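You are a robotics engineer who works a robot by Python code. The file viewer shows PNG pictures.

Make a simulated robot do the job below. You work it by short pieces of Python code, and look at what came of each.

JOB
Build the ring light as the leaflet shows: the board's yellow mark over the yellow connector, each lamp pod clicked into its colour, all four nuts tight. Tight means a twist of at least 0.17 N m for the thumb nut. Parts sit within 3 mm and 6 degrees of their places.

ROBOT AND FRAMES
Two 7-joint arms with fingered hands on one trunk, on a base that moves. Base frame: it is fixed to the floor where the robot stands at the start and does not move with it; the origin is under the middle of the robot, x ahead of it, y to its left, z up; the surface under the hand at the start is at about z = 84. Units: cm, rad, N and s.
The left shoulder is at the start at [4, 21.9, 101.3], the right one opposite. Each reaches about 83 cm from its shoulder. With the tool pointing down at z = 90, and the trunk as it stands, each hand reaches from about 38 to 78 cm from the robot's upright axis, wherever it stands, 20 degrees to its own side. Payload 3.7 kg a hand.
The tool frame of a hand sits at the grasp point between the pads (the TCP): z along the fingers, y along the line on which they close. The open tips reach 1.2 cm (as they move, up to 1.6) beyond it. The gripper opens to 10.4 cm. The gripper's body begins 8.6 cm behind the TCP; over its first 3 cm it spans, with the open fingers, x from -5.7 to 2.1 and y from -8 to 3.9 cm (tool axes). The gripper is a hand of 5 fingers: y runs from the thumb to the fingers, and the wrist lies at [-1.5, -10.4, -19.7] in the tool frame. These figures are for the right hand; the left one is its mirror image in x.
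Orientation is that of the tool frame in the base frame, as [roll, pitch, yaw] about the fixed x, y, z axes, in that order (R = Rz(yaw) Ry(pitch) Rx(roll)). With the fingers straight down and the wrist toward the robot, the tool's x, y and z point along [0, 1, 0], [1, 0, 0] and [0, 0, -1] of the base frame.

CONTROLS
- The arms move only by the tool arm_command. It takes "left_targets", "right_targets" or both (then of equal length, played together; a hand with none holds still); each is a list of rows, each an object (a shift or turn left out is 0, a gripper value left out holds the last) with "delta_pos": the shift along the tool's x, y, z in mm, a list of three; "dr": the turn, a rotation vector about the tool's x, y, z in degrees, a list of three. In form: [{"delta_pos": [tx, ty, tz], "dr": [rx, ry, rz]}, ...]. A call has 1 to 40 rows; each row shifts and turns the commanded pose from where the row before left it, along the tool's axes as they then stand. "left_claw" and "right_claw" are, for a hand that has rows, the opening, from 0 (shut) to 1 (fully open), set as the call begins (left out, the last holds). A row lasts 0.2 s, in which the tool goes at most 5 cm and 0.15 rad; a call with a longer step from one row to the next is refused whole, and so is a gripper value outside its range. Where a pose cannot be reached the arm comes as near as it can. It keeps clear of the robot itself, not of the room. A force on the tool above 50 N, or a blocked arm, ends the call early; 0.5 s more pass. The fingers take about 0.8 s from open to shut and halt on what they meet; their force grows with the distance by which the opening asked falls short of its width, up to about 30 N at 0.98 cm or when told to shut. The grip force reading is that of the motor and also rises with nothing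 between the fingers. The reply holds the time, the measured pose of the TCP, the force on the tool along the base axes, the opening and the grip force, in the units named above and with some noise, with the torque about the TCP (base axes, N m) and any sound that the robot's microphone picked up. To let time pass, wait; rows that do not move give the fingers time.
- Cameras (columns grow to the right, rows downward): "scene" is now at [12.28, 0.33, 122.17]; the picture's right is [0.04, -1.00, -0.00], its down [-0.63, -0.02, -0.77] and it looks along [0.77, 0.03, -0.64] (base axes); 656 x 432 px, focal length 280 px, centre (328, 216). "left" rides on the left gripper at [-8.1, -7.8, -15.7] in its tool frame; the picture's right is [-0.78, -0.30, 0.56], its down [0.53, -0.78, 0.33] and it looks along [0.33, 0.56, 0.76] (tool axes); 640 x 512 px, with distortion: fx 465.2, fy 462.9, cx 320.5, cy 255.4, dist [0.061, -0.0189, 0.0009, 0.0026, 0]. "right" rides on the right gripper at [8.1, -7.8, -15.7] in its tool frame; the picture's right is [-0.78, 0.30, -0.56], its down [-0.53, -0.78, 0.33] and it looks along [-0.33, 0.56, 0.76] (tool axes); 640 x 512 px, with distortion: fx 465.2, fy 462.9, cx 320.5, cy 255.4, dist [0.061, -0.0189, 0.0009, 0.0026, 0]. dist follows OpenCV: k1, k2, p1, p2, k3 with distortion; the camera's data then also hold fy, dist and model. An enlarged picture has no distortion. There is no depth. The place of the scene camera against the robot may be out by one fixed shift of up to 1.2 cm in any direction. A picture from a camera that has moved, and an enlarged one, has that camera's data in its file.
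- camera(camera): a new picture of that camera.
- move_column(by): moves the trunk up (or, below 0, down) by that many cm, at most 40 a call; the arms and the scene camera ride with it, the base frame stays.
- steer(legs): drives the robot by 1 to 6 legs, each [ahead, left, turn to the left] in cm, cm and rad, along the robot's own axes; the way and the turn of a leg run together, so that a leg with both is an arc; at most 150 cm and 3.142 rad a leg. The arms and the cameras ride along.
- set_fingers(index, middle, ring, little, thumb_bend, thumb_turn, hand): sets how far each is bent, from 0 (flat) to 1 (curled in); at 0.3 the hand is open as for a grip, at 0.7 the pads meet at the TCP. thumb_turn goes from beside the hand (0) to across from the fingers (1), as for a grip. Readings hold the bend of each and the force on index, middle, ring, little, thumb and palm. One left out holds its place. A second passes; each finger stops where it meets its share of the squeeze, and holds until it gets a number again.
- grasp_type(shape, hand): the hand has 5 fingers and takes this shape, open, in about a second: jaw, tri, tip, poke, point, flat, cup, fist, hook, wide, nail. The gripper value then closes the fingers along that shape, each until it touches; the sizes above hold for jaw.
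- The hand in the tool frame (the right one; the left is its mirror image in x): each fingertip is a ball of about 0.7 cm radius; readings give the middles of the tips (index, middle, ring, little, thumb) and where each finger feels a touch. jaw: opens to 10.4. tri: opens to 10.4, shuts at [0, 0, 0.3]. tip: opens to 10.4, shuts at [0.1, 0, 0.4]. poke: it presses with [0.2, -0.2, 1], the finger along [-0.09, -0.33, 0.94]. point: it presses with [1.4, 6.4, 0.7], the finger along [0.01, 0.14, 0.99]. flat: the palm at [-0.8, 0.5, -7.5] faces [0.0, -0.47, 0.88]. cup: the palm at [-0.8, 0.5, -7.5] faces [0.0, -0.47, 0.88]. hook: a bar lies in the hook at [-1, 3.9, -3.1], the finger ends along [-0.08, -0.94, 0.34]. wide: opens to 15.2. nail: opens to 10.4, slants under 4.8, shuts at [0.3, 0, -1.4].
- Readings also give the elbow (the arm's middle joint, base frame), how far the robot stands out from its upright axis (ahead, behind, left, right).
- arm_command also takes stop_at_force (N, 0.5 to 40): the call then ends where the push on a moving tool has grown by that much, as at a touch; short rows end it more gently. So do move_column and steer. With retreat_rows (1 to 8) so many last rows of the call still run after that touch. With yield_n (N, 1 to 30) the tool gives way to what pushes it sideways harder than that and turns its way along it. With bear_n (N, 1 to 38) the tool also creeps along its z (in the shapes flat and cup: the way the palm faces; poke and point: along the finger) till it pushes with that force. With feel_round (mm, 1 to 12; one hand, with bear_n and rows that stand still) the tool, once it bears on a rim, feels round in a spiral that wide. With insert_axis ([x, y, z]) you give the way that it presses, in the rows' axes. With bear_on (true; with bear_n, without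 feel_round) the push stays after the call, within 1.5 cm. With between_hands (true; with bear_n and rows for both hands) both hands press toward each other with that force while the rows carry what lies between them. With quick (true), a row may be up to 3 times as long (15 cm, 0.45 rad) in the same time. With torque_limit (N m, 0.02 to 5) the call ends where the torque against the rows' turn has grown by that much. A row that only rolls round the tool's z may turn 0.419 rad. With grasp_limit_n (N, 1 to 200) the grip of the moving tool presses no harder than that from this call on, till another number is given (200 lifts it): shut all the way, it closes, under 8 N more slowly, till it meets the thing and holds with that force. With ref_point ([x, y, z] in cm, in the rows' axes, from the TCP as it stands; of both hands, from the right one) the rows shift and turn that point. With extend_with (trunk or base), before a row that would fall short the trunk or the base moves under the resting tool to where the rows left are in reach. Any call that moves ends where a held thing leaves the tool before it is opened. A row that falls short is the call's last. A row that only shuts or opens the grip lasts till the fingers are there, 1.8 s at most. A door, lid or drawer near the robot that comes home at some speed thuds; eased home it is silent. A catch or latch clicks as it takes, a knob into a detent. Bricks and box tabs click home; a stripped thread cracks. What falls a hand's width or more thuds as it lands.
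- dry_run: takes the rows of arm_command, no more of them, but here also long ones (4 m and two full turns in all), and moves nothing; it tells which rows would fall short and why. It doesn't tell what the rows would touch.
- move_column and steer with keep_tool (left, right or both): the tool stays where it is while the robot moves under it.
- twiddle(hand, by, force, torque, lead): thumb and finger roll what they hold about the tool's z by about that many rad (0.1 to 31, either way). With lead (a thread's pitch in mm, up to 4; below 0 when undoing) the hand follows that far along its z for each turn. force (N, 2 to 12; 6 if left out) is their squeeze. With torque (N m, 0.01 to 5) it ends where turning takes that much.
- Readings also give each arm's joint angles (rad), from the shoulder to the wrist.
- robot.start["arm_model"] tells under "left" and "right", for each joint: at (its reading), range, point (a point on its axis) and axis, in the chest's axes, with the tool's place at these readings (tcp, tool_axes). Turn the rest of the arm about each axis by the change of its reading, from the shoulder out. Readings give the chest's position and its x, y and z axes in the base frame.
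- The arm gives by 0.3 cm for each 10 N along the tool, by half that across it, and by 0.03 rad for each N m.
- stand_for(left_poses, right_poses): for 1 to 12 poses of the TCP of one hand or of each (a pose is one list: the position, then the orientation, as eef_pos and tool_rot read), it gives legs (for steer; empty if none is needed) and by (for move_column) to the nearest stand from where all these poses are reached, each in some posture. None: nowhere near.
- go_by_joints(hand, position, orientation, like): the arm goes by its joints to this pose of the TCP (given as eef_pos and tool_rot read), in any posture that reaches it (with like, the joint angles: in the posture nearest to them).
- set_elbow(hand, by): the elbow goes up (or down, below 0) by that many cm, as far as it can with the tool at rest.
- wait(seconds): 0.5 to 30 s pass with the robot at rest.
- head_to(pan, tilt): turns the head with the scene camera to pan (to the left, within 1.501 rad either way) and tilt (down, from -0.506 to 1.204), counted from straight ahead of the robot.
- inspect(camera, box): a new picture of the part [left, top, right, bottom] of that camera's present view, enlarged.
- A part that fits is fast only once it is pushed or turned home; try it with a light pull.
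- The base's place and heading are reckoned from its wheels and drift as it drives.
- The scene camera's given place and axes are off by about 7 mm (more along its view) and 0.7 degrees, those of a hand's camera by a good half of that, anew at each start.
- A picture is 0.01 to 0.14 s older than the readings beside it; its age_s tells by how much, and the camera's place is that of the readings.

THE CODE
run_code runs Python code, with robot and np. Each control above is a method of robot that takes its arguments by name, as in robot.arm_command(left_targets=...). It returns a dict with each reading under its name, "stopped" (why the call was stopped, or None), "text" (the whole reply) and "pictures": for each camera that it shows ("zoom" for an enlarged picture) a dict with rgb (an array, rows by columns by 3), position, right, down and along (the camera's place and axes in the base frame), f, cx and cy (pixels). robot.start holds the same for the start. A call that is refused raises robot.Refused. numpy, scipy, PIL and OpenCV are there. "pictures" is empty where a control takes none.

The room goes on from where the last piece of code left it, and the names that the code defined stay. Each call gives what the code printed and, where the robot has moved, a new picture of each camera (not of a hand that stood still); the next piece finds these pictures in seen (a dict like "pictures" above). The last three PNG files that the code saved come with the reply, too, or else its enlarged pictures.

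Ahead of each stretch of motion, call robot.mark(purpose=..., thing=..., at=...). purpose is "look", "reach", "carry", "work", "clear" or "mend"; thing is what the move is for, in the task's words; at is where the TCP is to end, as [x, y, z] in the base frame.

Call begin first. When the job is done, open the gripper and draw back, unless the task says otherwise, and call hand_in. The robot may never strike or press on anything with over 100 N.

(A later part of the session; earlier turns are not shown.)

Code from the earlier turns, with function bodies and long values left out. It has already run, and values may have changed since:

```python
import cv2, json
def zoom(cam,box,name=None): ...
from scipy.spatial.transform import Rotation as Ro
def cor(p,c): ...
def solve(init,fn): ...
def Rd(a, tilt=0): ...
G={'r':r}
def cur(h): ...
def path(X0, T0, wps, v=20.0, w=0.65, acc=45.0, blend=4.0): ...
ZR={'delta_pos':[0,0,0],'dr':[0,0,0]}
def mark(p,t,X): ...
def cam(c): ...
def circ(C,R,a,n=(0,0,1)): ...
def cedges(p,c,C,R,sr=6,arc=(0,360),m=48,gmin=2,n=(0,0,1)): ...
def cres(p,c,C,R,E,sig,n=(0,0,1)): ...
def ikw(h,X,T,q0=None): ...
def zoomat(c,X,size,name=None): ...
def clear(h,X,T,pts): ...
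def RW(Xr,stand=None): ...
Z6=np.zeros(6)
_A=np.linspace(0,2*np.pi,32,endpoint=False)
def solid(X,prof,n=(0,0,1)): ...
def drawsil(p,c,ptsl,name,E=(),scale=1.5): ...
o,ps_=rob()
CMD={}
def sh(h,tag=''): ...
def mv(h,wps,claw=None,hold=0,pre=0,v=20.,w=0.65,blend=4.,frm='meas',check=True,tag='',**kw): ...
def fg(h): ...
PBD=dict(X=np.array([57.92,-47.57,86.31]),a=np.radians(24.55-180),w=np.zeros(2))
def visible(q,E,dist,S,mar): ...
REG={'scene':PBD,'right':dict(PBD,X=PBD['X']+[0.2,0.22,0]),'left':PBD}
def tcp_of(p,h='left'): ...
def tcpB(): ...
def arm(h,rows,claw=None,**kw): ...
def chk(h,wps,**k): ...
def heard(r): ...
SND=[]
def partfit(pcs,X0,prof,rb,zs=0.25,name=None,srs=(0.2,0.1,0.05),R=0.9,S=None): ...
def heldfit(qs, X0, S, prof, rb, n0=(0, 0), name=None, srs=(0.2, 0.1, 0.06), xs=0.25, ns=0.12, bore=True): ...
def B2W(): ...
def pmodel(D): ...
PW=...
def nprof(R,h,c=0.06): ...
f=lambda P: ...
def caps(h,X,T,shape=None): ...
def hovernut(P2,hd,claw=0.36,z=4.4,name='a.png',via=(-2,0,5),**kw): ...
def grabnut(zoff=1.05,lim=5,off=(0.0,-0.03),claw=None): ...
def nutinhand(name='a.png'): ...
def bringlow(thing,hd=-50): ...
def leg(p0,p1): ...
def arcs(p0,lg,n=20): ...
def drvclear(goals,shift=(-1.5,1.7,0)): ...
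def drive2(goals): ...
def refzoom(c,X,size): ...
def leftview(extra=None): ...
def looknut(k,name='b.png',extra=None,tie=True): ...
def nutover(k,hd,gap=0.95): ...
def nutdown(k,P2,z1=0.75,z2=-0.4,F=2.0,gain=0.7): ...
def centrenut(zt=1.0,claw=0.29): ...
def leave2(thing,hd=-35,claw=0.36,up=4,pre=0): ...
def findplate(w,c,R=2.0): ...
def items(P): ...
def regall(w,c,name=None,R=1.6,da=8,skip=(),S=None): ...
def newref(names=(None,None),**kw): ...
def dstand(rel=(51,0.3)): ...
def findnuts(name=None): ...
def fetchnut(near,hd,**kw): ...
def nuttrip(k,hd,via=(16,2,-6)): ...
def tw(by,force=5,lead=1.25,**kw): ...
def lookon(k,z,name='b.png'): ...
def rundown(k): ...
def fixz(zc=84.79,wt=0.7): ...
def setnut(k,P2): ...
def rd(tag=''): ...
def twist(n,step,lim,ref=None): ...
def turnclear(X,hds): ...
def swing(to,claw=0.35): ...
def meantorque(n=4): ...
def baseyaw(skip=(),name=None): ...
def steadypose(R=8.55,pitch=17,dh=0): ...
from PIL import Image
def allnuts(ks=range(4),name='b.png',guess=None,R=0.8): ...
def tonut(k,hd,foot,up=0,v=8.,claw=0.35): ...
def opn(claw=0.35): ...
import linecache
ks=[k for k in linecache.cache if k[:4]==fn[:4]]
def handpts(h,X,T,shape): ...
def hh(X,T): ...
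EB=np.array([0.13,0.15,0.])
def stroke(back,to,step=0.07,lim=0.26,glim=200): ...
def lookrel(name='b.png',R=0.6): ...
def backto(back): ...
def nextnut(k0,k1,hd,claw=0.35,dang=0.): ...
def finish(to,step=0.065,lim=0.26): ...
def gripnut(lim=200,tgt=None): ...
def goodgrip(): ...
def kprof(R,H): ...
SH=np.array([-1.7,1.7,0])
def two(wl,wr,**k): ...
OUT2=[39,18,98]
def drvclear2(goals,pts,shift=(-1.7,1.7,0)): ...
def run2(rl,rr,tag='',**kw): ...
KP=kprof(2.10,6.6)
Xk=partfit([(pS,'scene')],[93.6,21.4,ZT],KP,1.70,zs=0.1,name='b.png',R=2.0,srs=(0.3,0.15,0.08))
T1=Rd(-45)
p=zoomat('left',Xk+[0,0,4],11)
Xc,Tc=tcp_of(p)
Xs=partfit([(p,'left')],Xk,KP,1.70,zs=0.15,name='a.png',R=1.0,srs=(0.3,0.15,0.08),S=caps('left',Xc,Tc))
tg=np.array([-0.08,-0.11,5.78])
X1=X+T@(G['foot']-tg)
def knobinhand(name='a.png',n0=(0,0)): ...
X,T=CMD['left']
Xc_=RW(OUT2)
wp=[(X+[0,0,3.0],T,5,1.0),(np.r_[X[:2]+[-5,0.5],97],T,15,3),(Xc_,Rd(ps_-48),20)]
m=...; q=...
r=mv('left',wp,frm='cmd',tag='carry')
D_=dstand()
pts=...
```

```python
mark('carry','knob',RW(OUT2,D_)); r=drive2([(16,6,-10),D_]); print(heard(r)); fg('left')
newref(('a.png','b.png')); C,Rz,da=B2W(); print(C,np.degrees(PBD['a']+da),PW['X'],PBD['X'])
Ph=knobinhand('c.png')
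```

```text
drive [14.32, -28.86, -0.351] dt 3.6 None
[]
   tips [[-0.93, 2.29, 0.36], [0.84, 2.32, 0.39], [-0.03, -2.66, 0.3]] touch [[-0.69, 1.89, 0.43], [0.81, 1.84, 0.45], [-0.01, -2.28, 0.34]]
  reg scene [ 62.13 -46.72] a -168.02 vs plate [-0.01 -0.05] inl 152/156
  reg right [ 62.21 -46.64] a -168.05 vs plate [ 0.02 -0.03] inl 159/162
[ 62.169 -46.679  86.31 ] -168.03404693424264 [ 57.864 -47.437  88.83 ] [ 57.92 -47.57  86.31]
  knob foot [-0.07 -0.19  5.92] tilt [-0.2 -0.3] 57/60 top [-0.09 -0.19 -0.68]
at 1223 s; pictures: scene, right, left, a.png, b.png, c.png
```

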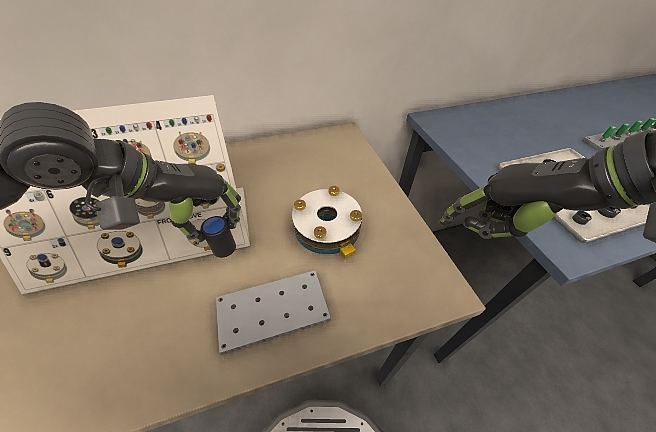

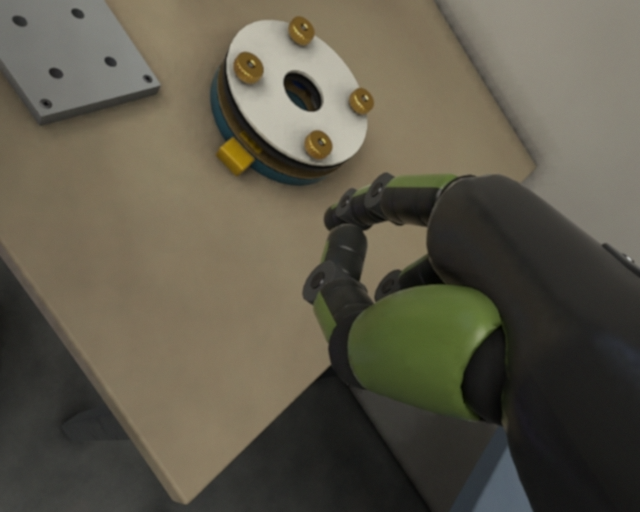

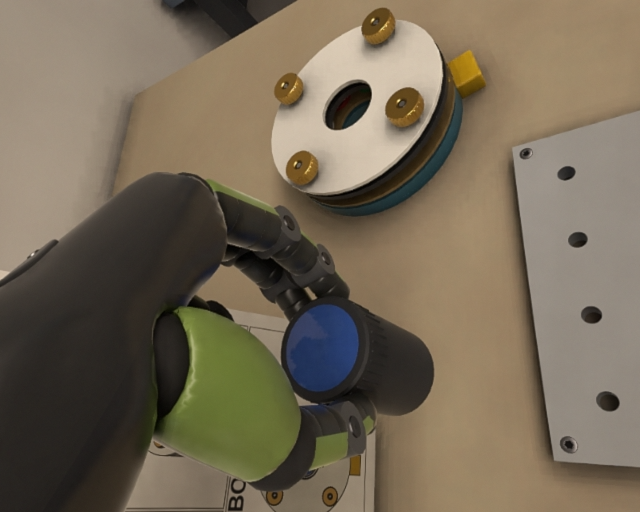

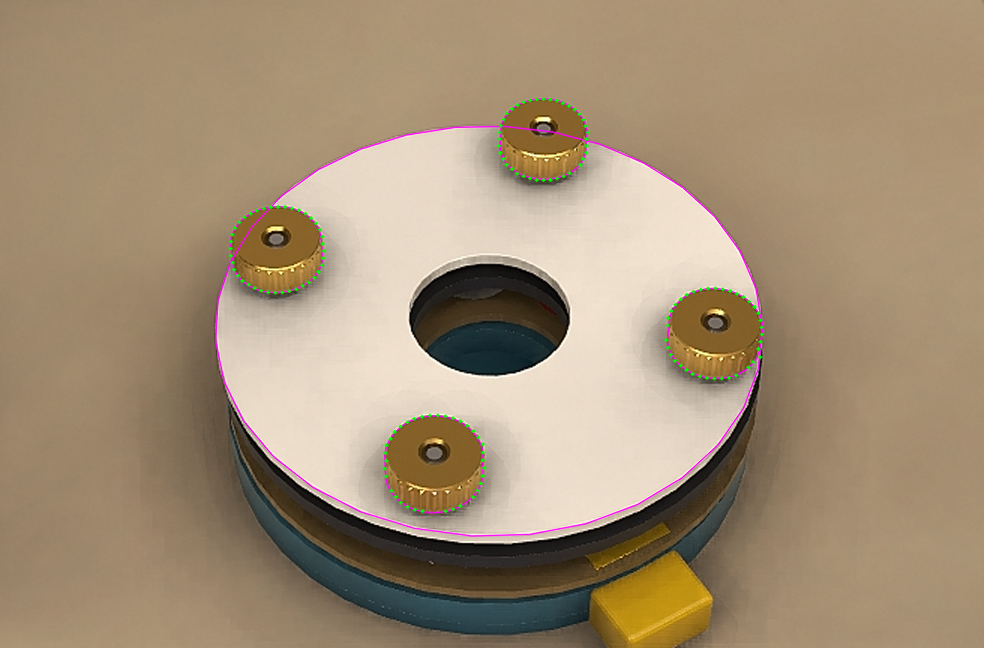

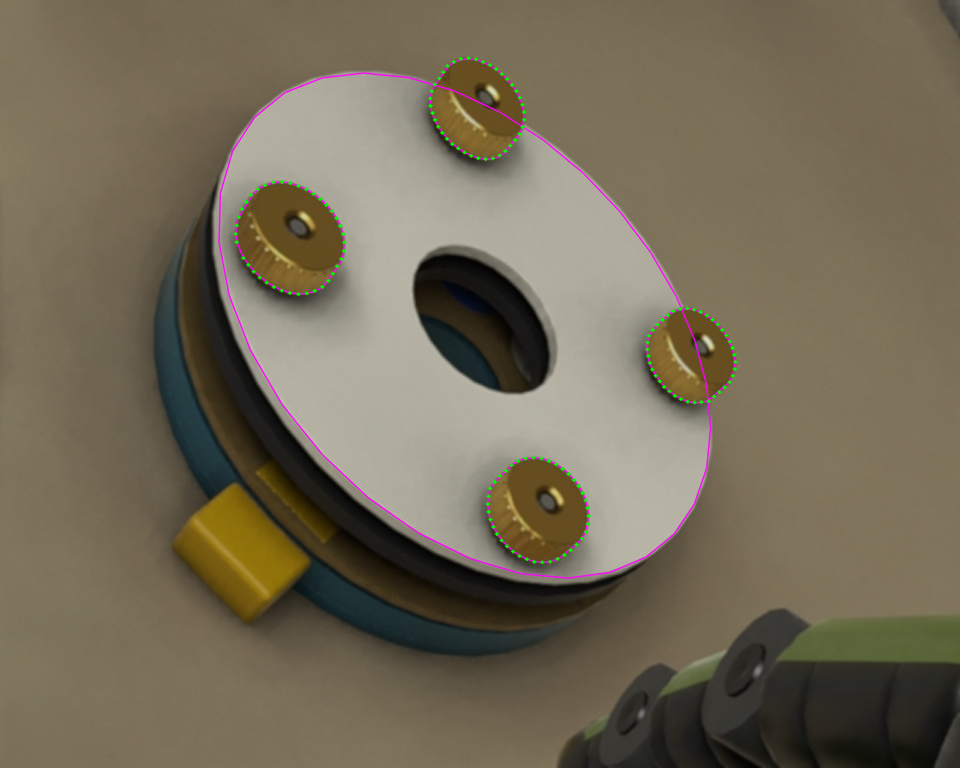

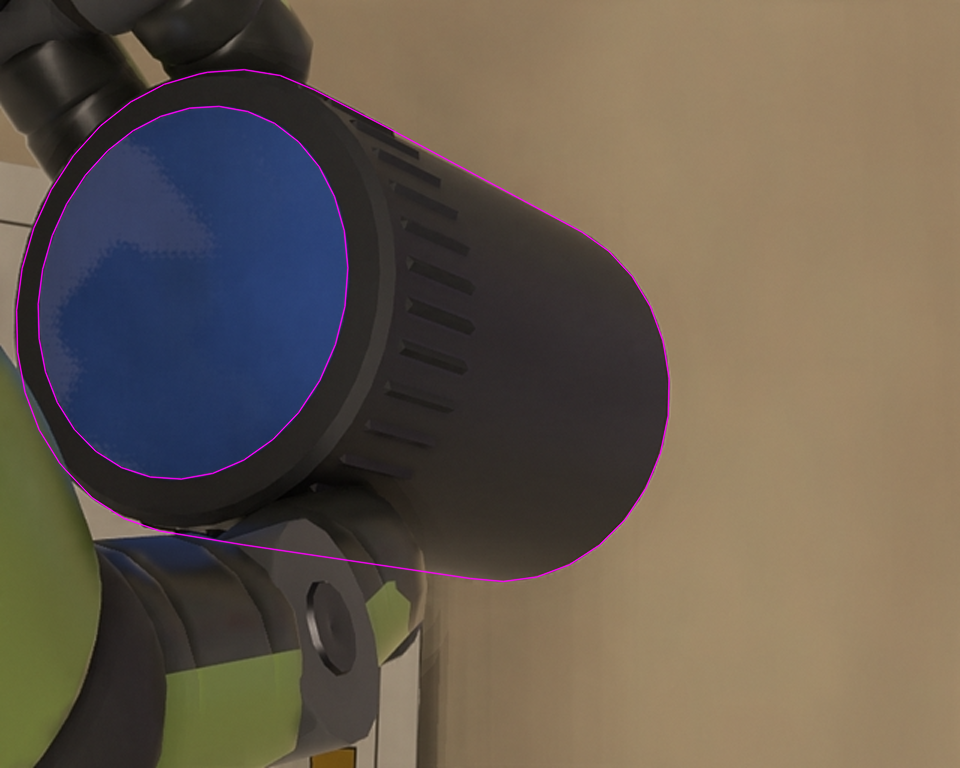

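```python
HW=C+Rz@(PW['X']-PBD['X'])*0.6; HW[2]=88.83
X,T=CMD['left']; T1=Rd(-78); X1=HW+[0,0,0.8]-T1@(G['foot']+EB); mark('carry','knob',X1)
wp=[(np.r_[X1[:2],98.0],T1,18,1.2),(X1,T1,5)]; print(chk('left',wp))
mv('left',wp,frm='cmd',tag='over',hold=1)
def lookknob(name='b.png',extra=None,X0=None):
    ql=leftview(extra); XB,TB=tcpB(); X0=XB+TB@G['foot']; qs=[ql]+[refzoom(c,X0+[0,0,3],11) for c in ('right','scene')]; print(); G['qs']=qs
    w=zoom('left',[280,280,500,460]); Xc,Tc=G['tcpL']
    S=caps('left',XB,TB); n0=(TB@G['nt'])[:2]
    P2=heldfit(qs,X0,S,KP,1.70,n0=n0,srs=(0.25,0.12,0.07),xs=0.2,ns=0.03)
    ims=[]
    for q in qs:
        drawsil(q,Z6,[solid(P2['X'],KP,P2['nv']),circ(P2['X']+6.6*P2['nv'],1.7,_A,P2['nv']),circ(PW['X'],2.24,_A)],'t.png',scale=1); ims.append(cv2.resize(np.array(Image.open('t.png')),None,fx=480/q['rgb'].shape[0],fy=480/q['rgb'].shape[0]))
    import os; os.remove('t.png'); Image.fromarray(np.hstack(ims)).save(name)
    print('  knob',P2['inl'],'foot',np.round(TB.T@(P2['X']-XB),2),'tilt',np.round(np.degrees(P2['n']),1),'off plate',np.round(P2['X']-PW['X'],2),'off base',np.round(P2['X']-PBD['X'],2)[:2],'regL',np.round(REG['left']['X']-REG['scene']['X'],2)); return P2
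P2=lookknob(extra='a.png')
```

```text
[10.1 10.9  4.7 19.6]
over t 1225.1 [ 62.2  -46.84  95.57] hd -78.1 tilt [0.2 0.1] F [-0.3, -0.1, -1.7] gap 3.32 ff [5.4, 4.5, 9.1] m-c [ 0.07 -0.14  0.01]  
  ref right cc 1.000 shift cm [-0.016 -0.021]  ref scene cc 0.999 shift cm [-0.074  0.276]
  knob 139/170 foot [-0.29 -0.23  5.93] tilt [ 1.1 -0. ] off plate [-0.3  -0.18  0.85] off base [-0.36 -0.05] regL [ 0.06  0.19 -0.12]
at 1225 s; pictures: scene, left, a.png, b.png
```

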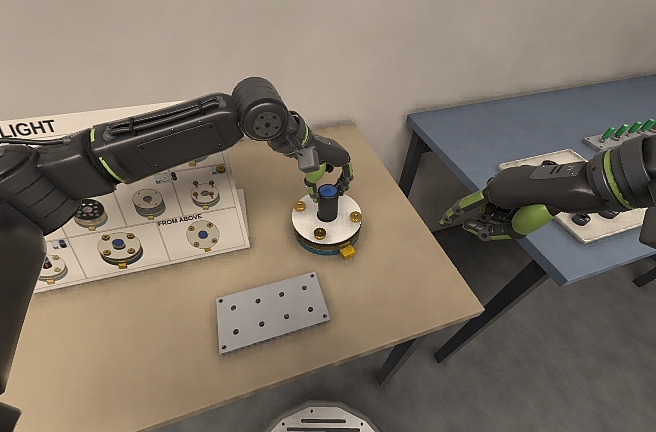

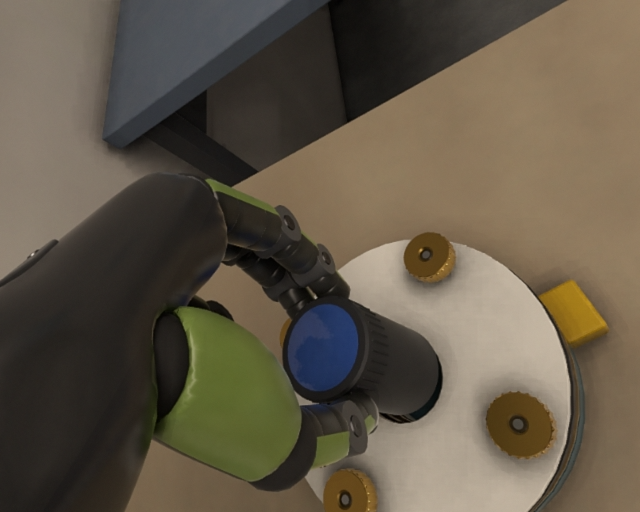

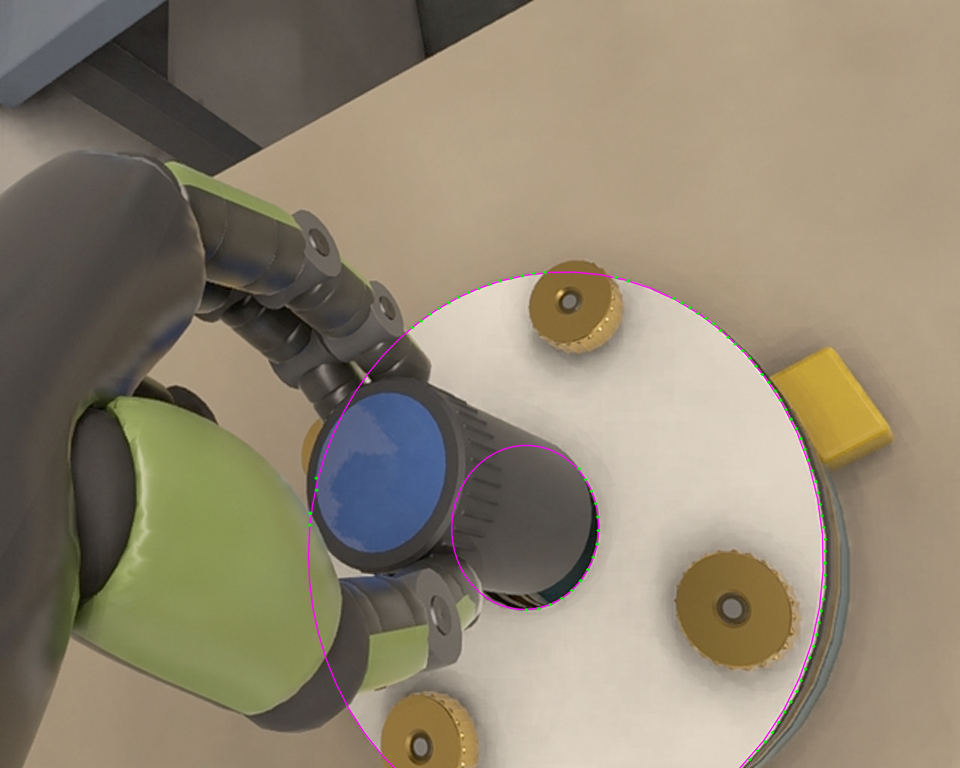

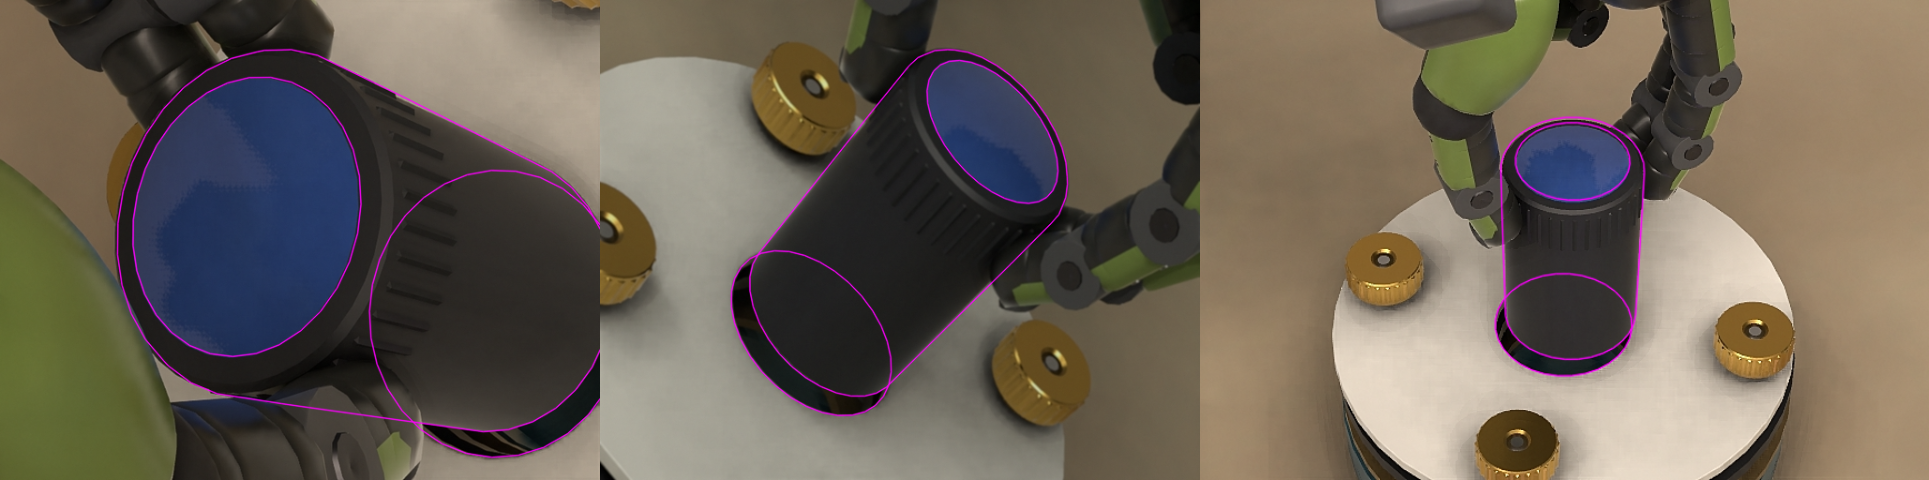

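```python
f0=G['foot'].copy(); Ph=knobinhand('c.png'); XB,TB=tcpB(); print('left only',np.round(XB+TB@G['foot']-PW['X'],2),np.round(np.degrees((TB@G['nt'])[:2]),1))
S=caps('left',XB,TB)
for ids in ((1,2),(0,1),(0,2)):
    Pq=heldfit([G['qs'][i] for i in ids],P2['X'],S,KP,1.70,n0=(0,0),srs=(0.15,0.07),xs=0.3,ns=0.05); print(ids,np.round(Pq['X']-PW['X'],2),np.round(np.degrees(Pq['n']),1),Pq['inl'])
# hole position in each view
for q in G['qs'][1:]:
    E=cedges(q,Z6,PW['X'],2.24,sr=4,m=60); 
    E=E[visible(q,E,np.linalg.norm(PW['X']-q['position']),np.array([np.r_[P2['X']+[0,0,z],2.2] for z in (2.0,3,4,5)]),0.0)]
    Pq,sd,s=solve(dict(d=np.zeros(2)),lambda P:[cres(q,Z6,PW['X']+np.r_[P['d'],0],2.24,E,0.03)]); print('hole',np.round(Pq['d'],2),len(E))
```

```text
knob foot [-0.31 -0.24  5.93] tilt [ 1.5 -0.3] 55/58 top [-0.12 -0.18 -0.66]
left only [-0.32 -0.18  0.85] [ 1.5 -0. ]
(1, 2) [-0.29 -0.18  0.88] [-0.  0.] 94/120
(0, 1) [-0.3  -0.19  0.85] [1.2 0.1] 108/123
(0, 2) [-0.2  -0.2   0.69] [ 0.9 -0.1] 96/113
hole [0.03 0.01] 37
hole [ 0.01 -0.01] 36
at 1225 s; pictures: c.png
```

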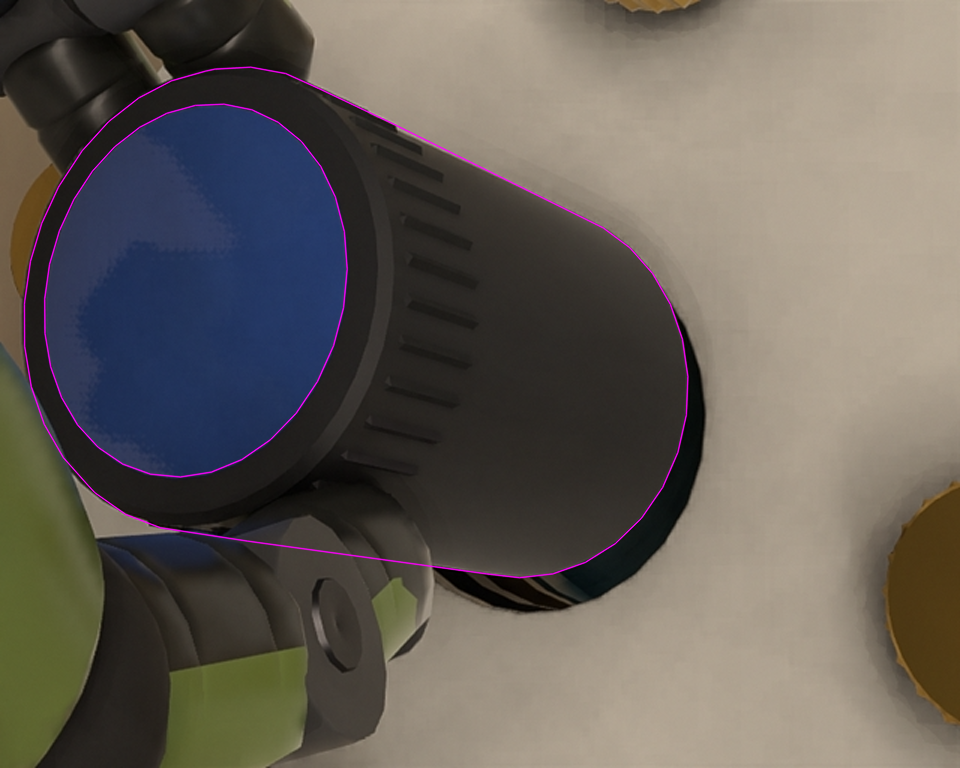

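```python
C,Rz,da=B2W(); X,T=CMD['left']; F0=X+T@G['foot']
tgtB=PW['X']*0.65+PBD['X']*0.35+[0.01,0,0]; d=Rz@np.r_[(tgtB-P2['X'])[:2],0]; n=Rz@np.r_[np.radians([1.0,0.0]),1]
Rc=Ro.from_rotvec(np.cross(n/np.linalg.norm(n),[0,0,1])).as_matrix(); T1=Rc@T; X1=F0+d-T1@G['foot']; print(d,X1-X)
h0=P2['X'][2]-88.83; mark('carry','knob',X1+[0,0,-h0-4.1])
r=mv('left',[(X1+[0,0,-0.2],T1,2,0.1),(X1+[0,0,-0.5],T1,1.0,0.1),(X1+[0,0,-h0-0.7],T1,1.5,0.1),(X1+[0,0,-h0-4.4],T1,2.2)],frm='cmd',tag='insert',stop_at_force=4); fg('left'); print(heard(r),'depth',np.round(X[2]-h0-cur('left')[0][2],2))
P2=lookknob()
```

```text
[0.354 0.057 0.   ] [0.252 0.08  0.006]
insert t 1228.4 [ 62.29 -46.58  90.57] hd -78.1 tilt [ 1.  -0.2] F [1.0, -0.9, 0.7] gap 3.42 ff [5.1, 5.1, 9.5] m-c [-0.07  0.03  0.18]  
   tips [[-0.93, 2.29, 0.36], [0.96, 2.28, 0.46], [-0.03, -2.66, 0.3]] touch [[-0.69, 1.82, 0.42], [0.72, 1.86, 0.37], [0.02, -2.19, 0.28]]
[] depth 4.13
  ref right cc 1.000 shift cm [-0.013 -0.029]  ref scene cc 0.998 shift cm [-0.047  0.083]
  knob 120/134 foot [-0.19 -0.18  5.9 ] tilt [-0.5  0.3] off plate [ 0.05 -0.02 -4.09] off base [-0.01  0.12] regL [ 0.05  0.07 -0.13]
at 1228 s; pictures: scene, left, b.png
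```

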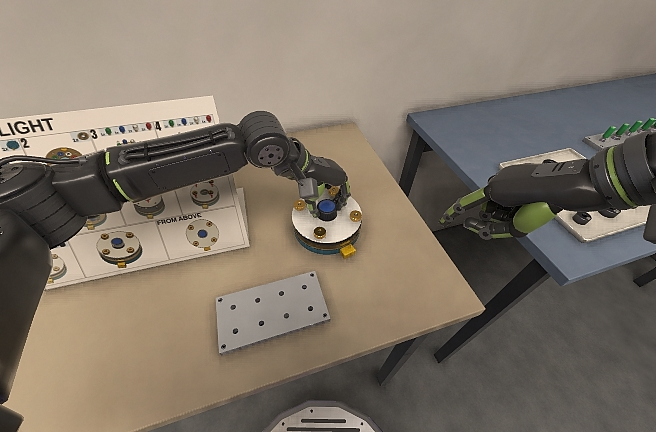

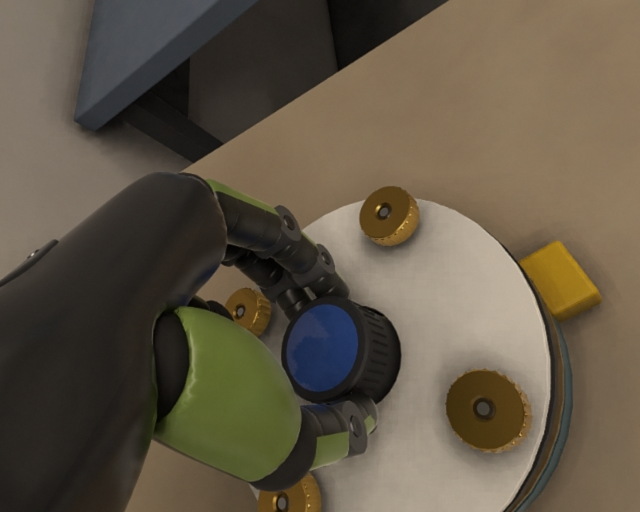

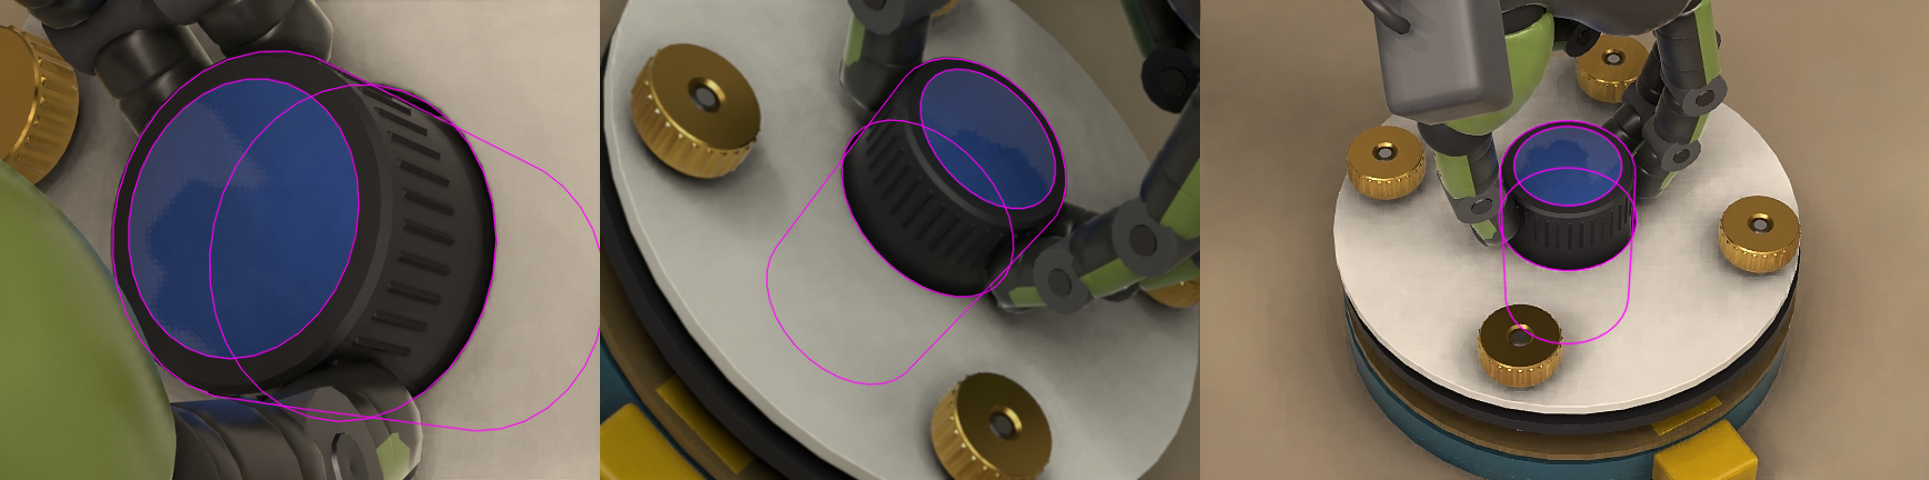

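```python
X,T=CMD['left']; z0=cur('left')[0][2]; mark('work','knob',X+[0,0,-0.4])
dz=T.T@np.array([0,0,-1.0])
r=arm('left',[{'delta_pos':[float(a) for a in dz*1.2]}]*5+[ZR]*2,stop_at_force=10); sh('left','press'); fg('left'); print(heard(r),r.get('left_mean force'))
P2=lookknob()
```

```text
press t 1230.0 [ 62.51 -46.56  90.35] hd -78.1 tilt [ 1.2 -0.2] F [-0.7, 1.4, 9.0] gap 3.48 ff [5.3, 5.1, 11.3] m-c [0.15 0.05 0.56]  
   tips [[-0.93, 2.29, 0.36], [0.85, 2.18, 0.39], [-0.03, -2.66, 0.3]] touch [[-0.57, 1.84, 0.39], [0.76, 1.77, 0.45], [-0.03, -2.16, 0.4]]
[] [-0.35, 0.9, 9.06]
  ref right cc 0.997 shift cm [ 0.027 -0.013]  ref scene cc 0.999 shift cm [-0.036  0.033]
  knob 116/136 foot [-0.2  -0.17  5.76] tilt [-0.4  0.7] off plate [ 0.07 -0.12 -4.13] off base [0.01 0.01] regL [ 0.03  0.11 -0.05]
at 1230 s; pictures: scene, b.png
```

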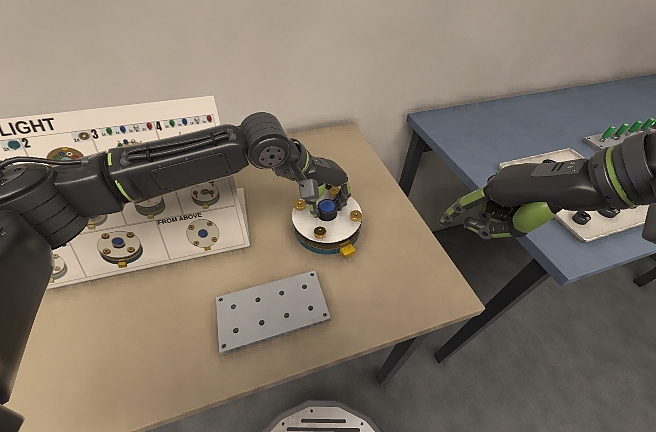

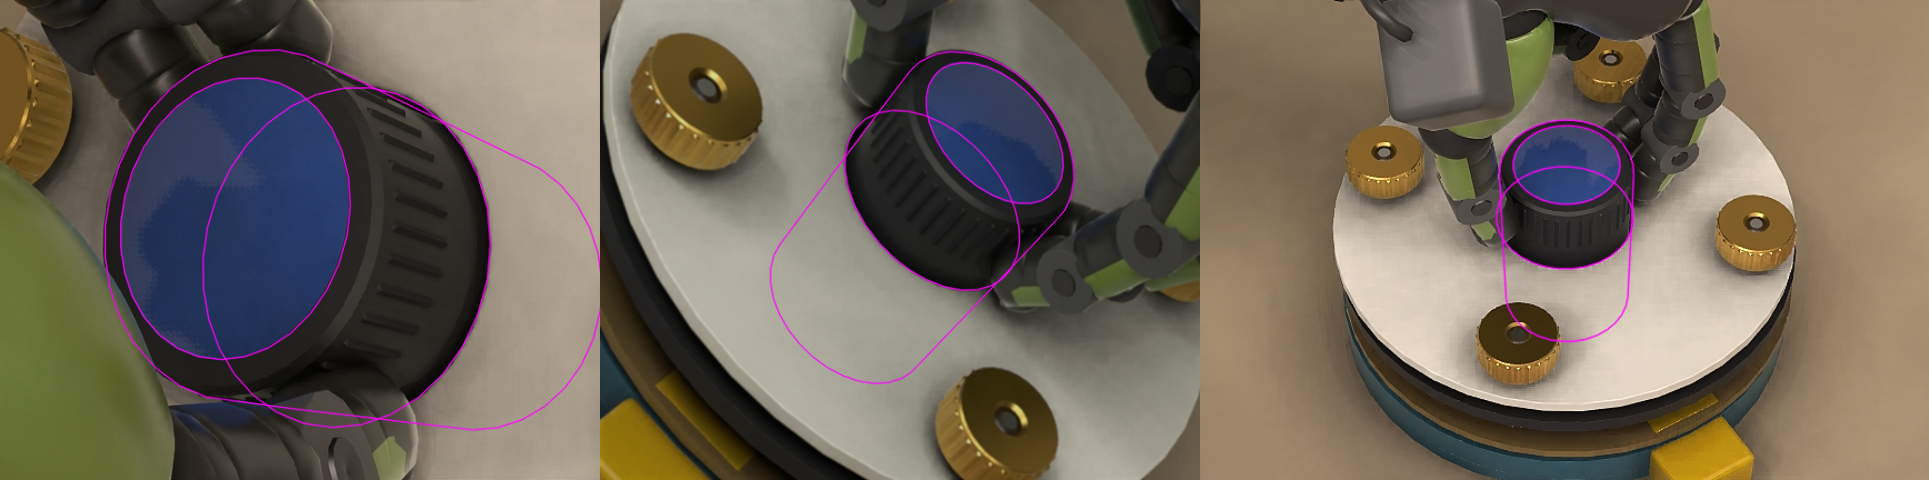

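```python
pz=zoom('scene',[68,215,178,287]); Image.fromarray(cv2.resize(pz['rgb'],None,fx=1.8,fy=1.8,interpolation=cv2.INTER_CUBIC)).save('a.png')
print([k for k in G.keys()]); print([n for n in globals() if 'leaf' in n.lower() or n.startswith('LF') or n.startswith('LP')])
src=[ (k,l) for k in ks for l in ''.join(linecache.cache[k][2]).split('\n') if 'LT=' in l.replace(' ','')]; print(src)
```

```text
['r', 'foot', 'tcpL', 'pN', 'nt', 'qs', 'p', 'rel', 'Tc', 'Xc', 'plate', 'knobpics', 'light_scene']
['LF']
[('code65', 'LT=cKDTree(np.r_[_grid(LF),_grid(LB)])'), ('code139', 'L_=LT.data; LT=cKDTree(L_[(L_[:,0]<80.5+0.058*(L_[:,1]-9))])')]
at 1230 s; pictures: a.png
```

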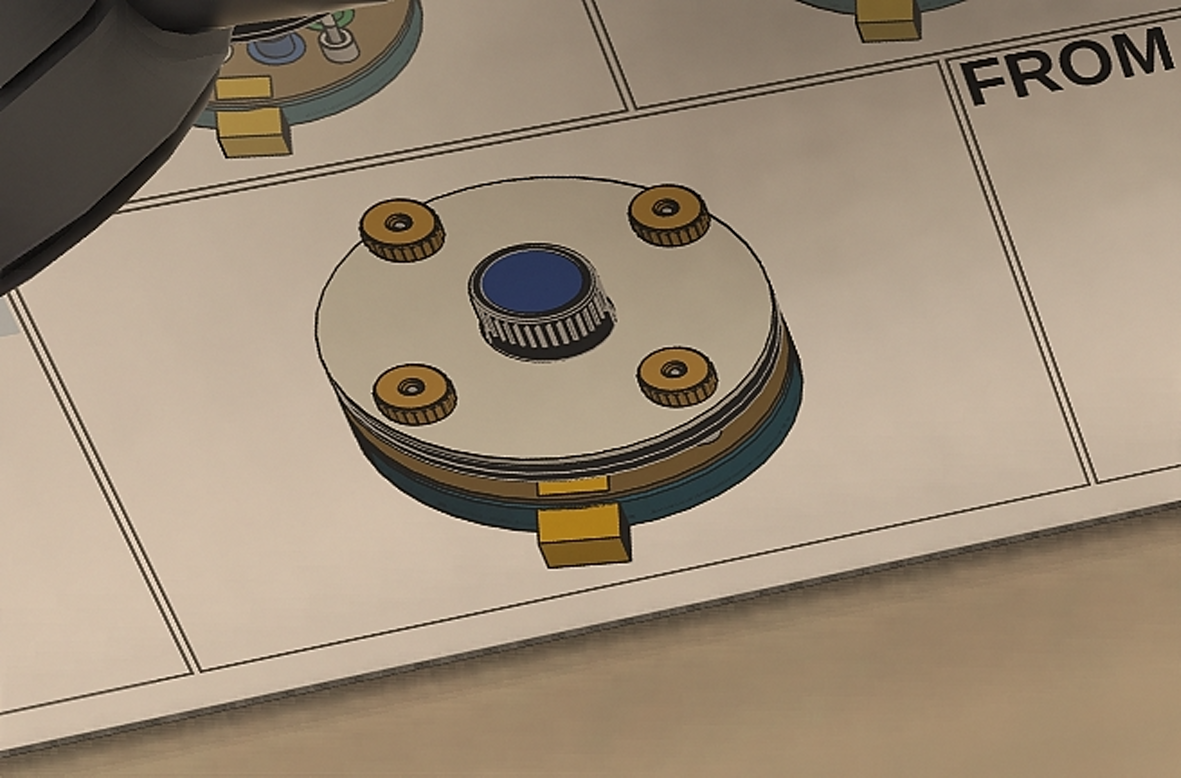

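```python
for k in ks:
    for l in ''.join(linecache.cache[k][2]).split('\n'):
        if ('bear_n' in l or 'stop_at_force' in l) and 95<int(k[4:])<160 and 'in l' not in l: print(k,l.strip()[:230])
print(len(SND)); 
for s in SND[-14:]: print(str(s)[:260] if not isinstance(s,(tuple,list)) else [str(a)[:110] for a in s if not isinstance(a,dict)])
```

```text
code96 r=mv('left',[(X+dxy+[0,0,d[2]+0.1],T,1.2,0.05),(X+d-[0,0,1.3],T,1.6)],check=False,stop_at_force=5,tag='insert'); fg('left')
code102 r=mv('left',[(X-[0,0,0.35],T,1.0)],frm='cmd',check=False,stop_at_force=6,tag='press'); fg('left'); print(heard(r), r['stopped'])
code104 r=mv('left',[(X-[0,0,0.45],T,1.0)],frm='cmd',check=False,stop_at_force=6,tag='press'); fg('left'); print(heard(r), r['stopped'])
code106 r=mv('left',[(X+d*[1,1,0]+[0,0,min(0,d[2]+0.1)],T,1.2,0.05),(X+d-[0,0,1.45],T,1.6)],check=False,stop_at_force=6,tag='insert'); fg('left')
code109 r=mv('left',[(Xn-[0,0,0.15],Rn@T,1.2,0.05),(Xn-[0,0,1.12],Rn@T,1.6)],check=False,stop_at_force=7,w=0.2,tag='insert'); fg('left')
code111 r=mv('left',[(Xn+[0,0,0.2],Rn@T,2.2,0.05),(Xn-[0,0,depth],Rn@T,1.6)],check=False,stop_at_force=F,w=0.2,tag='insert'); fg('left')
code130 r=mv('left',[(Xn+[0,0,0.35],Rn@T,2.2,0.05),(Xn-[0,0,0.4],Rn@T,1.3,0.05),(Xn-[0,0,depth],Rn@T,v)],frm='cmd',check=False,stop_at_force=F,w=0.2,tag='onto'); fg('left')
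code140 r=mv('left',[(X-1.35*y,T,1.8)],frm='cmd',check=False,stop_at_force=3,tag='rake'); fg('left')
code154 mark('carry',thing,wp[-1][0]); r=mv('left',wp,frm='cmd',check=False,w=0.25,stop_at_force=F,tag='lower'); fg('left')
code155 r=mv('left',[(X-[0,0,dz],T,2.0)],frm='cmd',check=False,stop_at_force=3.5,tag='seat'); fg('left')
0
at 1230 s; pictures: none, as the robot has not moved
```

```python
mark('work','knob',cur('left')[0]+[0,0,0.4])
r=arm('left',[{'delta_pos':[float(a) for a in -dz*2.5]}]*2+[{'delta_pos':[float(a) for a in -dz*1.2]}]*3+[ZR]*3); sh('left','pull'); fg('left'); print(heard(r),r.get('left_mean force'))
P2=lookknob()
```

```text
pull t 1231.7 [ 62.31 -46.69  90.6 ] hd -78.1 tilt [ 1.  -0.2] F [0.0, -1.3, -2.3] gap 3.41 ff [5.7, 5.3, 8.6] m-c [-0.05 -0.08 -0.05]  
   tips [[-0.93, 2.29, 0.36], [0.79, 2.35, 0.32], [-0.03, -2.66, 0.3]] touch [[-0.75, 1.88, 0.43], [0.63, 1.77, 0.42], [-0.14, -2.21, 0.3]]
[] [0.55, -1.33, -1.66]
  ref right cc 1.000 shift cm [-0.015 -0.021]  ref scene cc 0.998 shift cm [-0.058  0.085]
  knob 124/135 foot [-0.13 -0.17  5.9 ] tilt [-1.2  0. ] off plate [ 0.1  -0.01 -4.04] off base [0.04 0.13] regL [-0.1   0.1  -0.18]
at 1232 s; pictures: scene, b.png
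```

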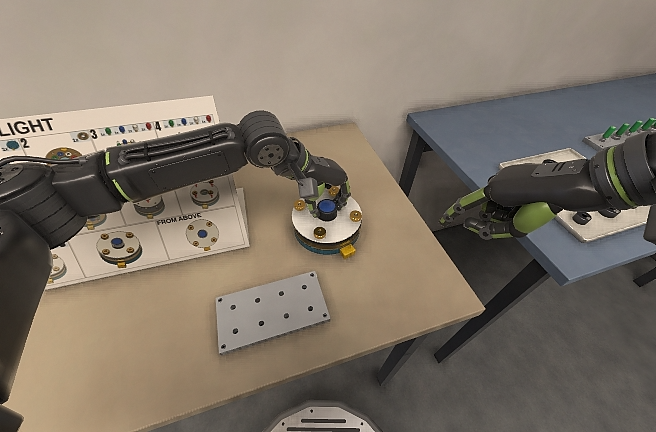

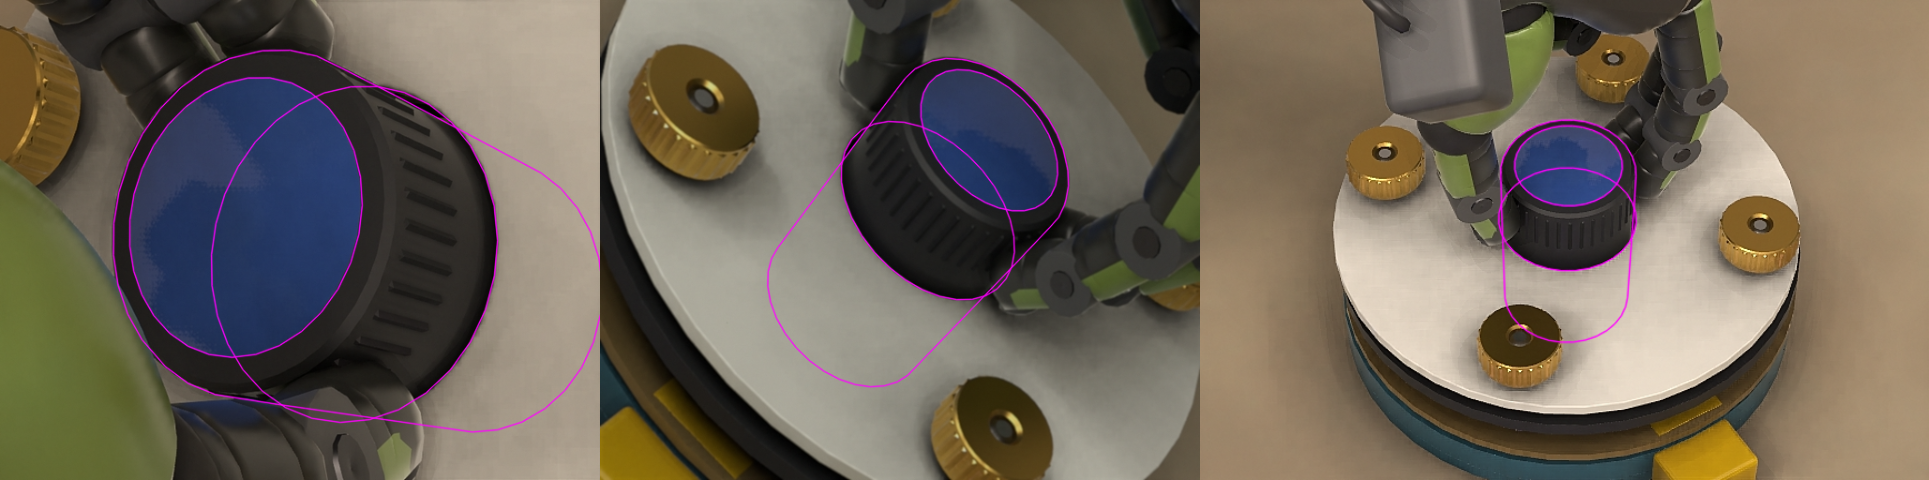

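```python
mark('work','knob',cur('left')[0]+[0,0,-0.5])
r=arm('left',[{'delta_pos':[float(a) for a in dz*2.6]}]*5+[ZR]*2,stop_at_force=18,grasp_limit_n=16); sh('left','press'); fg('left'); print(heard(r),r.get('left_mean force'))
P2=lookknob()
```

```text
press t 1233.3 [ 62.38 -46.69  90.31] hd -78.2 tilt [ 1.3 -0.4] F [-0.8, 3.2, 13.8] gap 3.39 ff [8.3, 7.3, 17.5] m-c [ 0.02 -0.08  0.96]  
   tips [[-0.82, 2.21, 0.41], [0.86, 2.19, 0.37], [-0.16, -2.69, 0.29]] touch [[-0.6, 1.86, 0.43], [0.69, 1.83, 0.39], [-0.12, -2.23, 0.31]]
[] [-0.11, 2.8, 14.9]
  ref right cc 0.999 shift cm [0.083 0.023]  ref scene cc 0.999 shift cm [-0.015  0.   ]
  knob 111/128 foot [-0.29 -0.24  5.72] tilt [0.  0.5] off plate [ 0.01 -0.1  -4.13] off base [-0.05  0.03] regL [ 0.08  0.08 -0.14]
at 1233 s; pictures: scene, b.png
```

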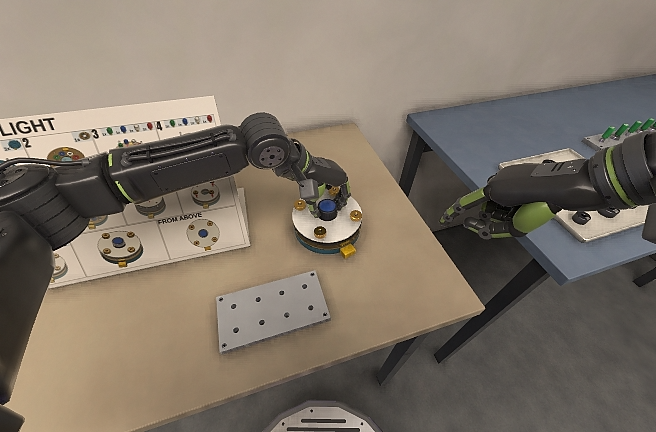

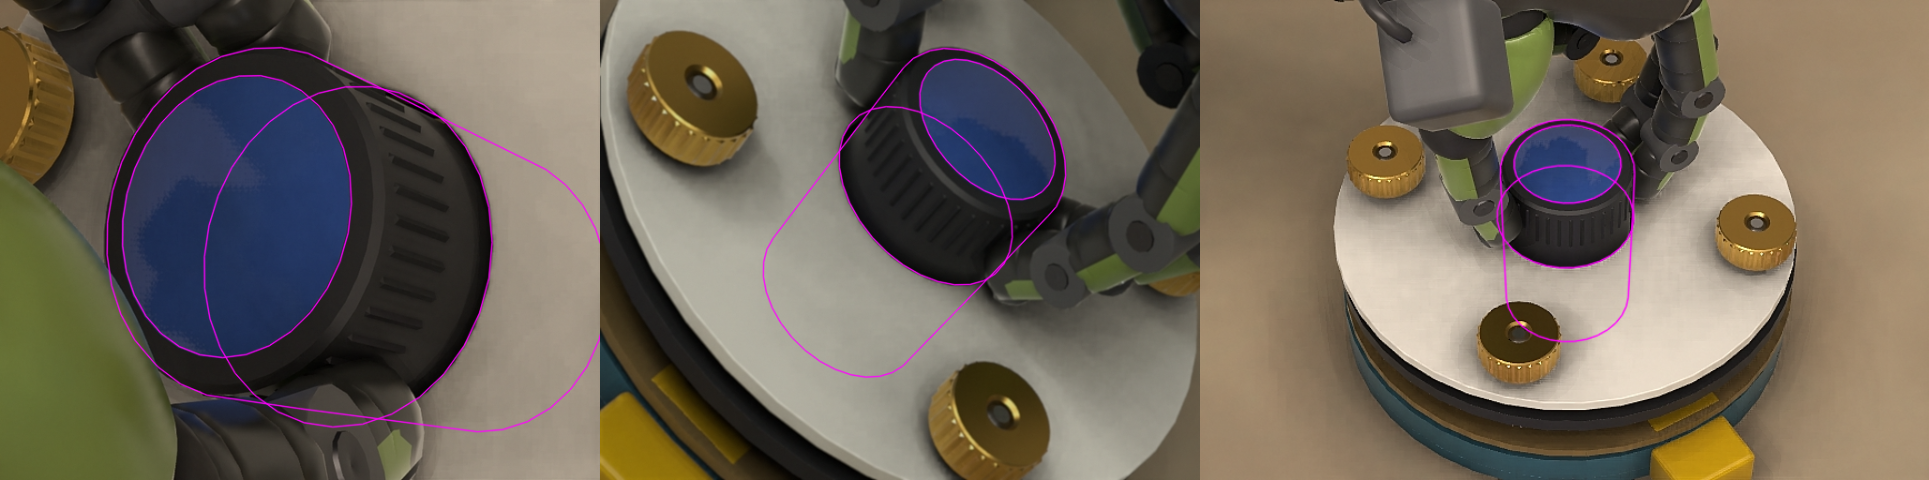

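```python
p0=robot.start['pictures']['scene']; Image.fromarray(cv2.resize(p0['rgb'],None,fx=2.4,fy=2.4,interpolation=cv2.INTER_CUBIC)).save('a.png')
p1=cam('scene'); Image.fromarray(cv2.resize(p1['rgb'],None,fx=2.4,fy=2.4,interpolation=cv2.INTER_CUBIC)).save('b.png')
print(p0['position'],p1['position'])
```

```text
[ 12.28   0.33 122.17] [ 24.9  -32.73 133.91]
at 1233 s; pictures: a.png, b.png
```

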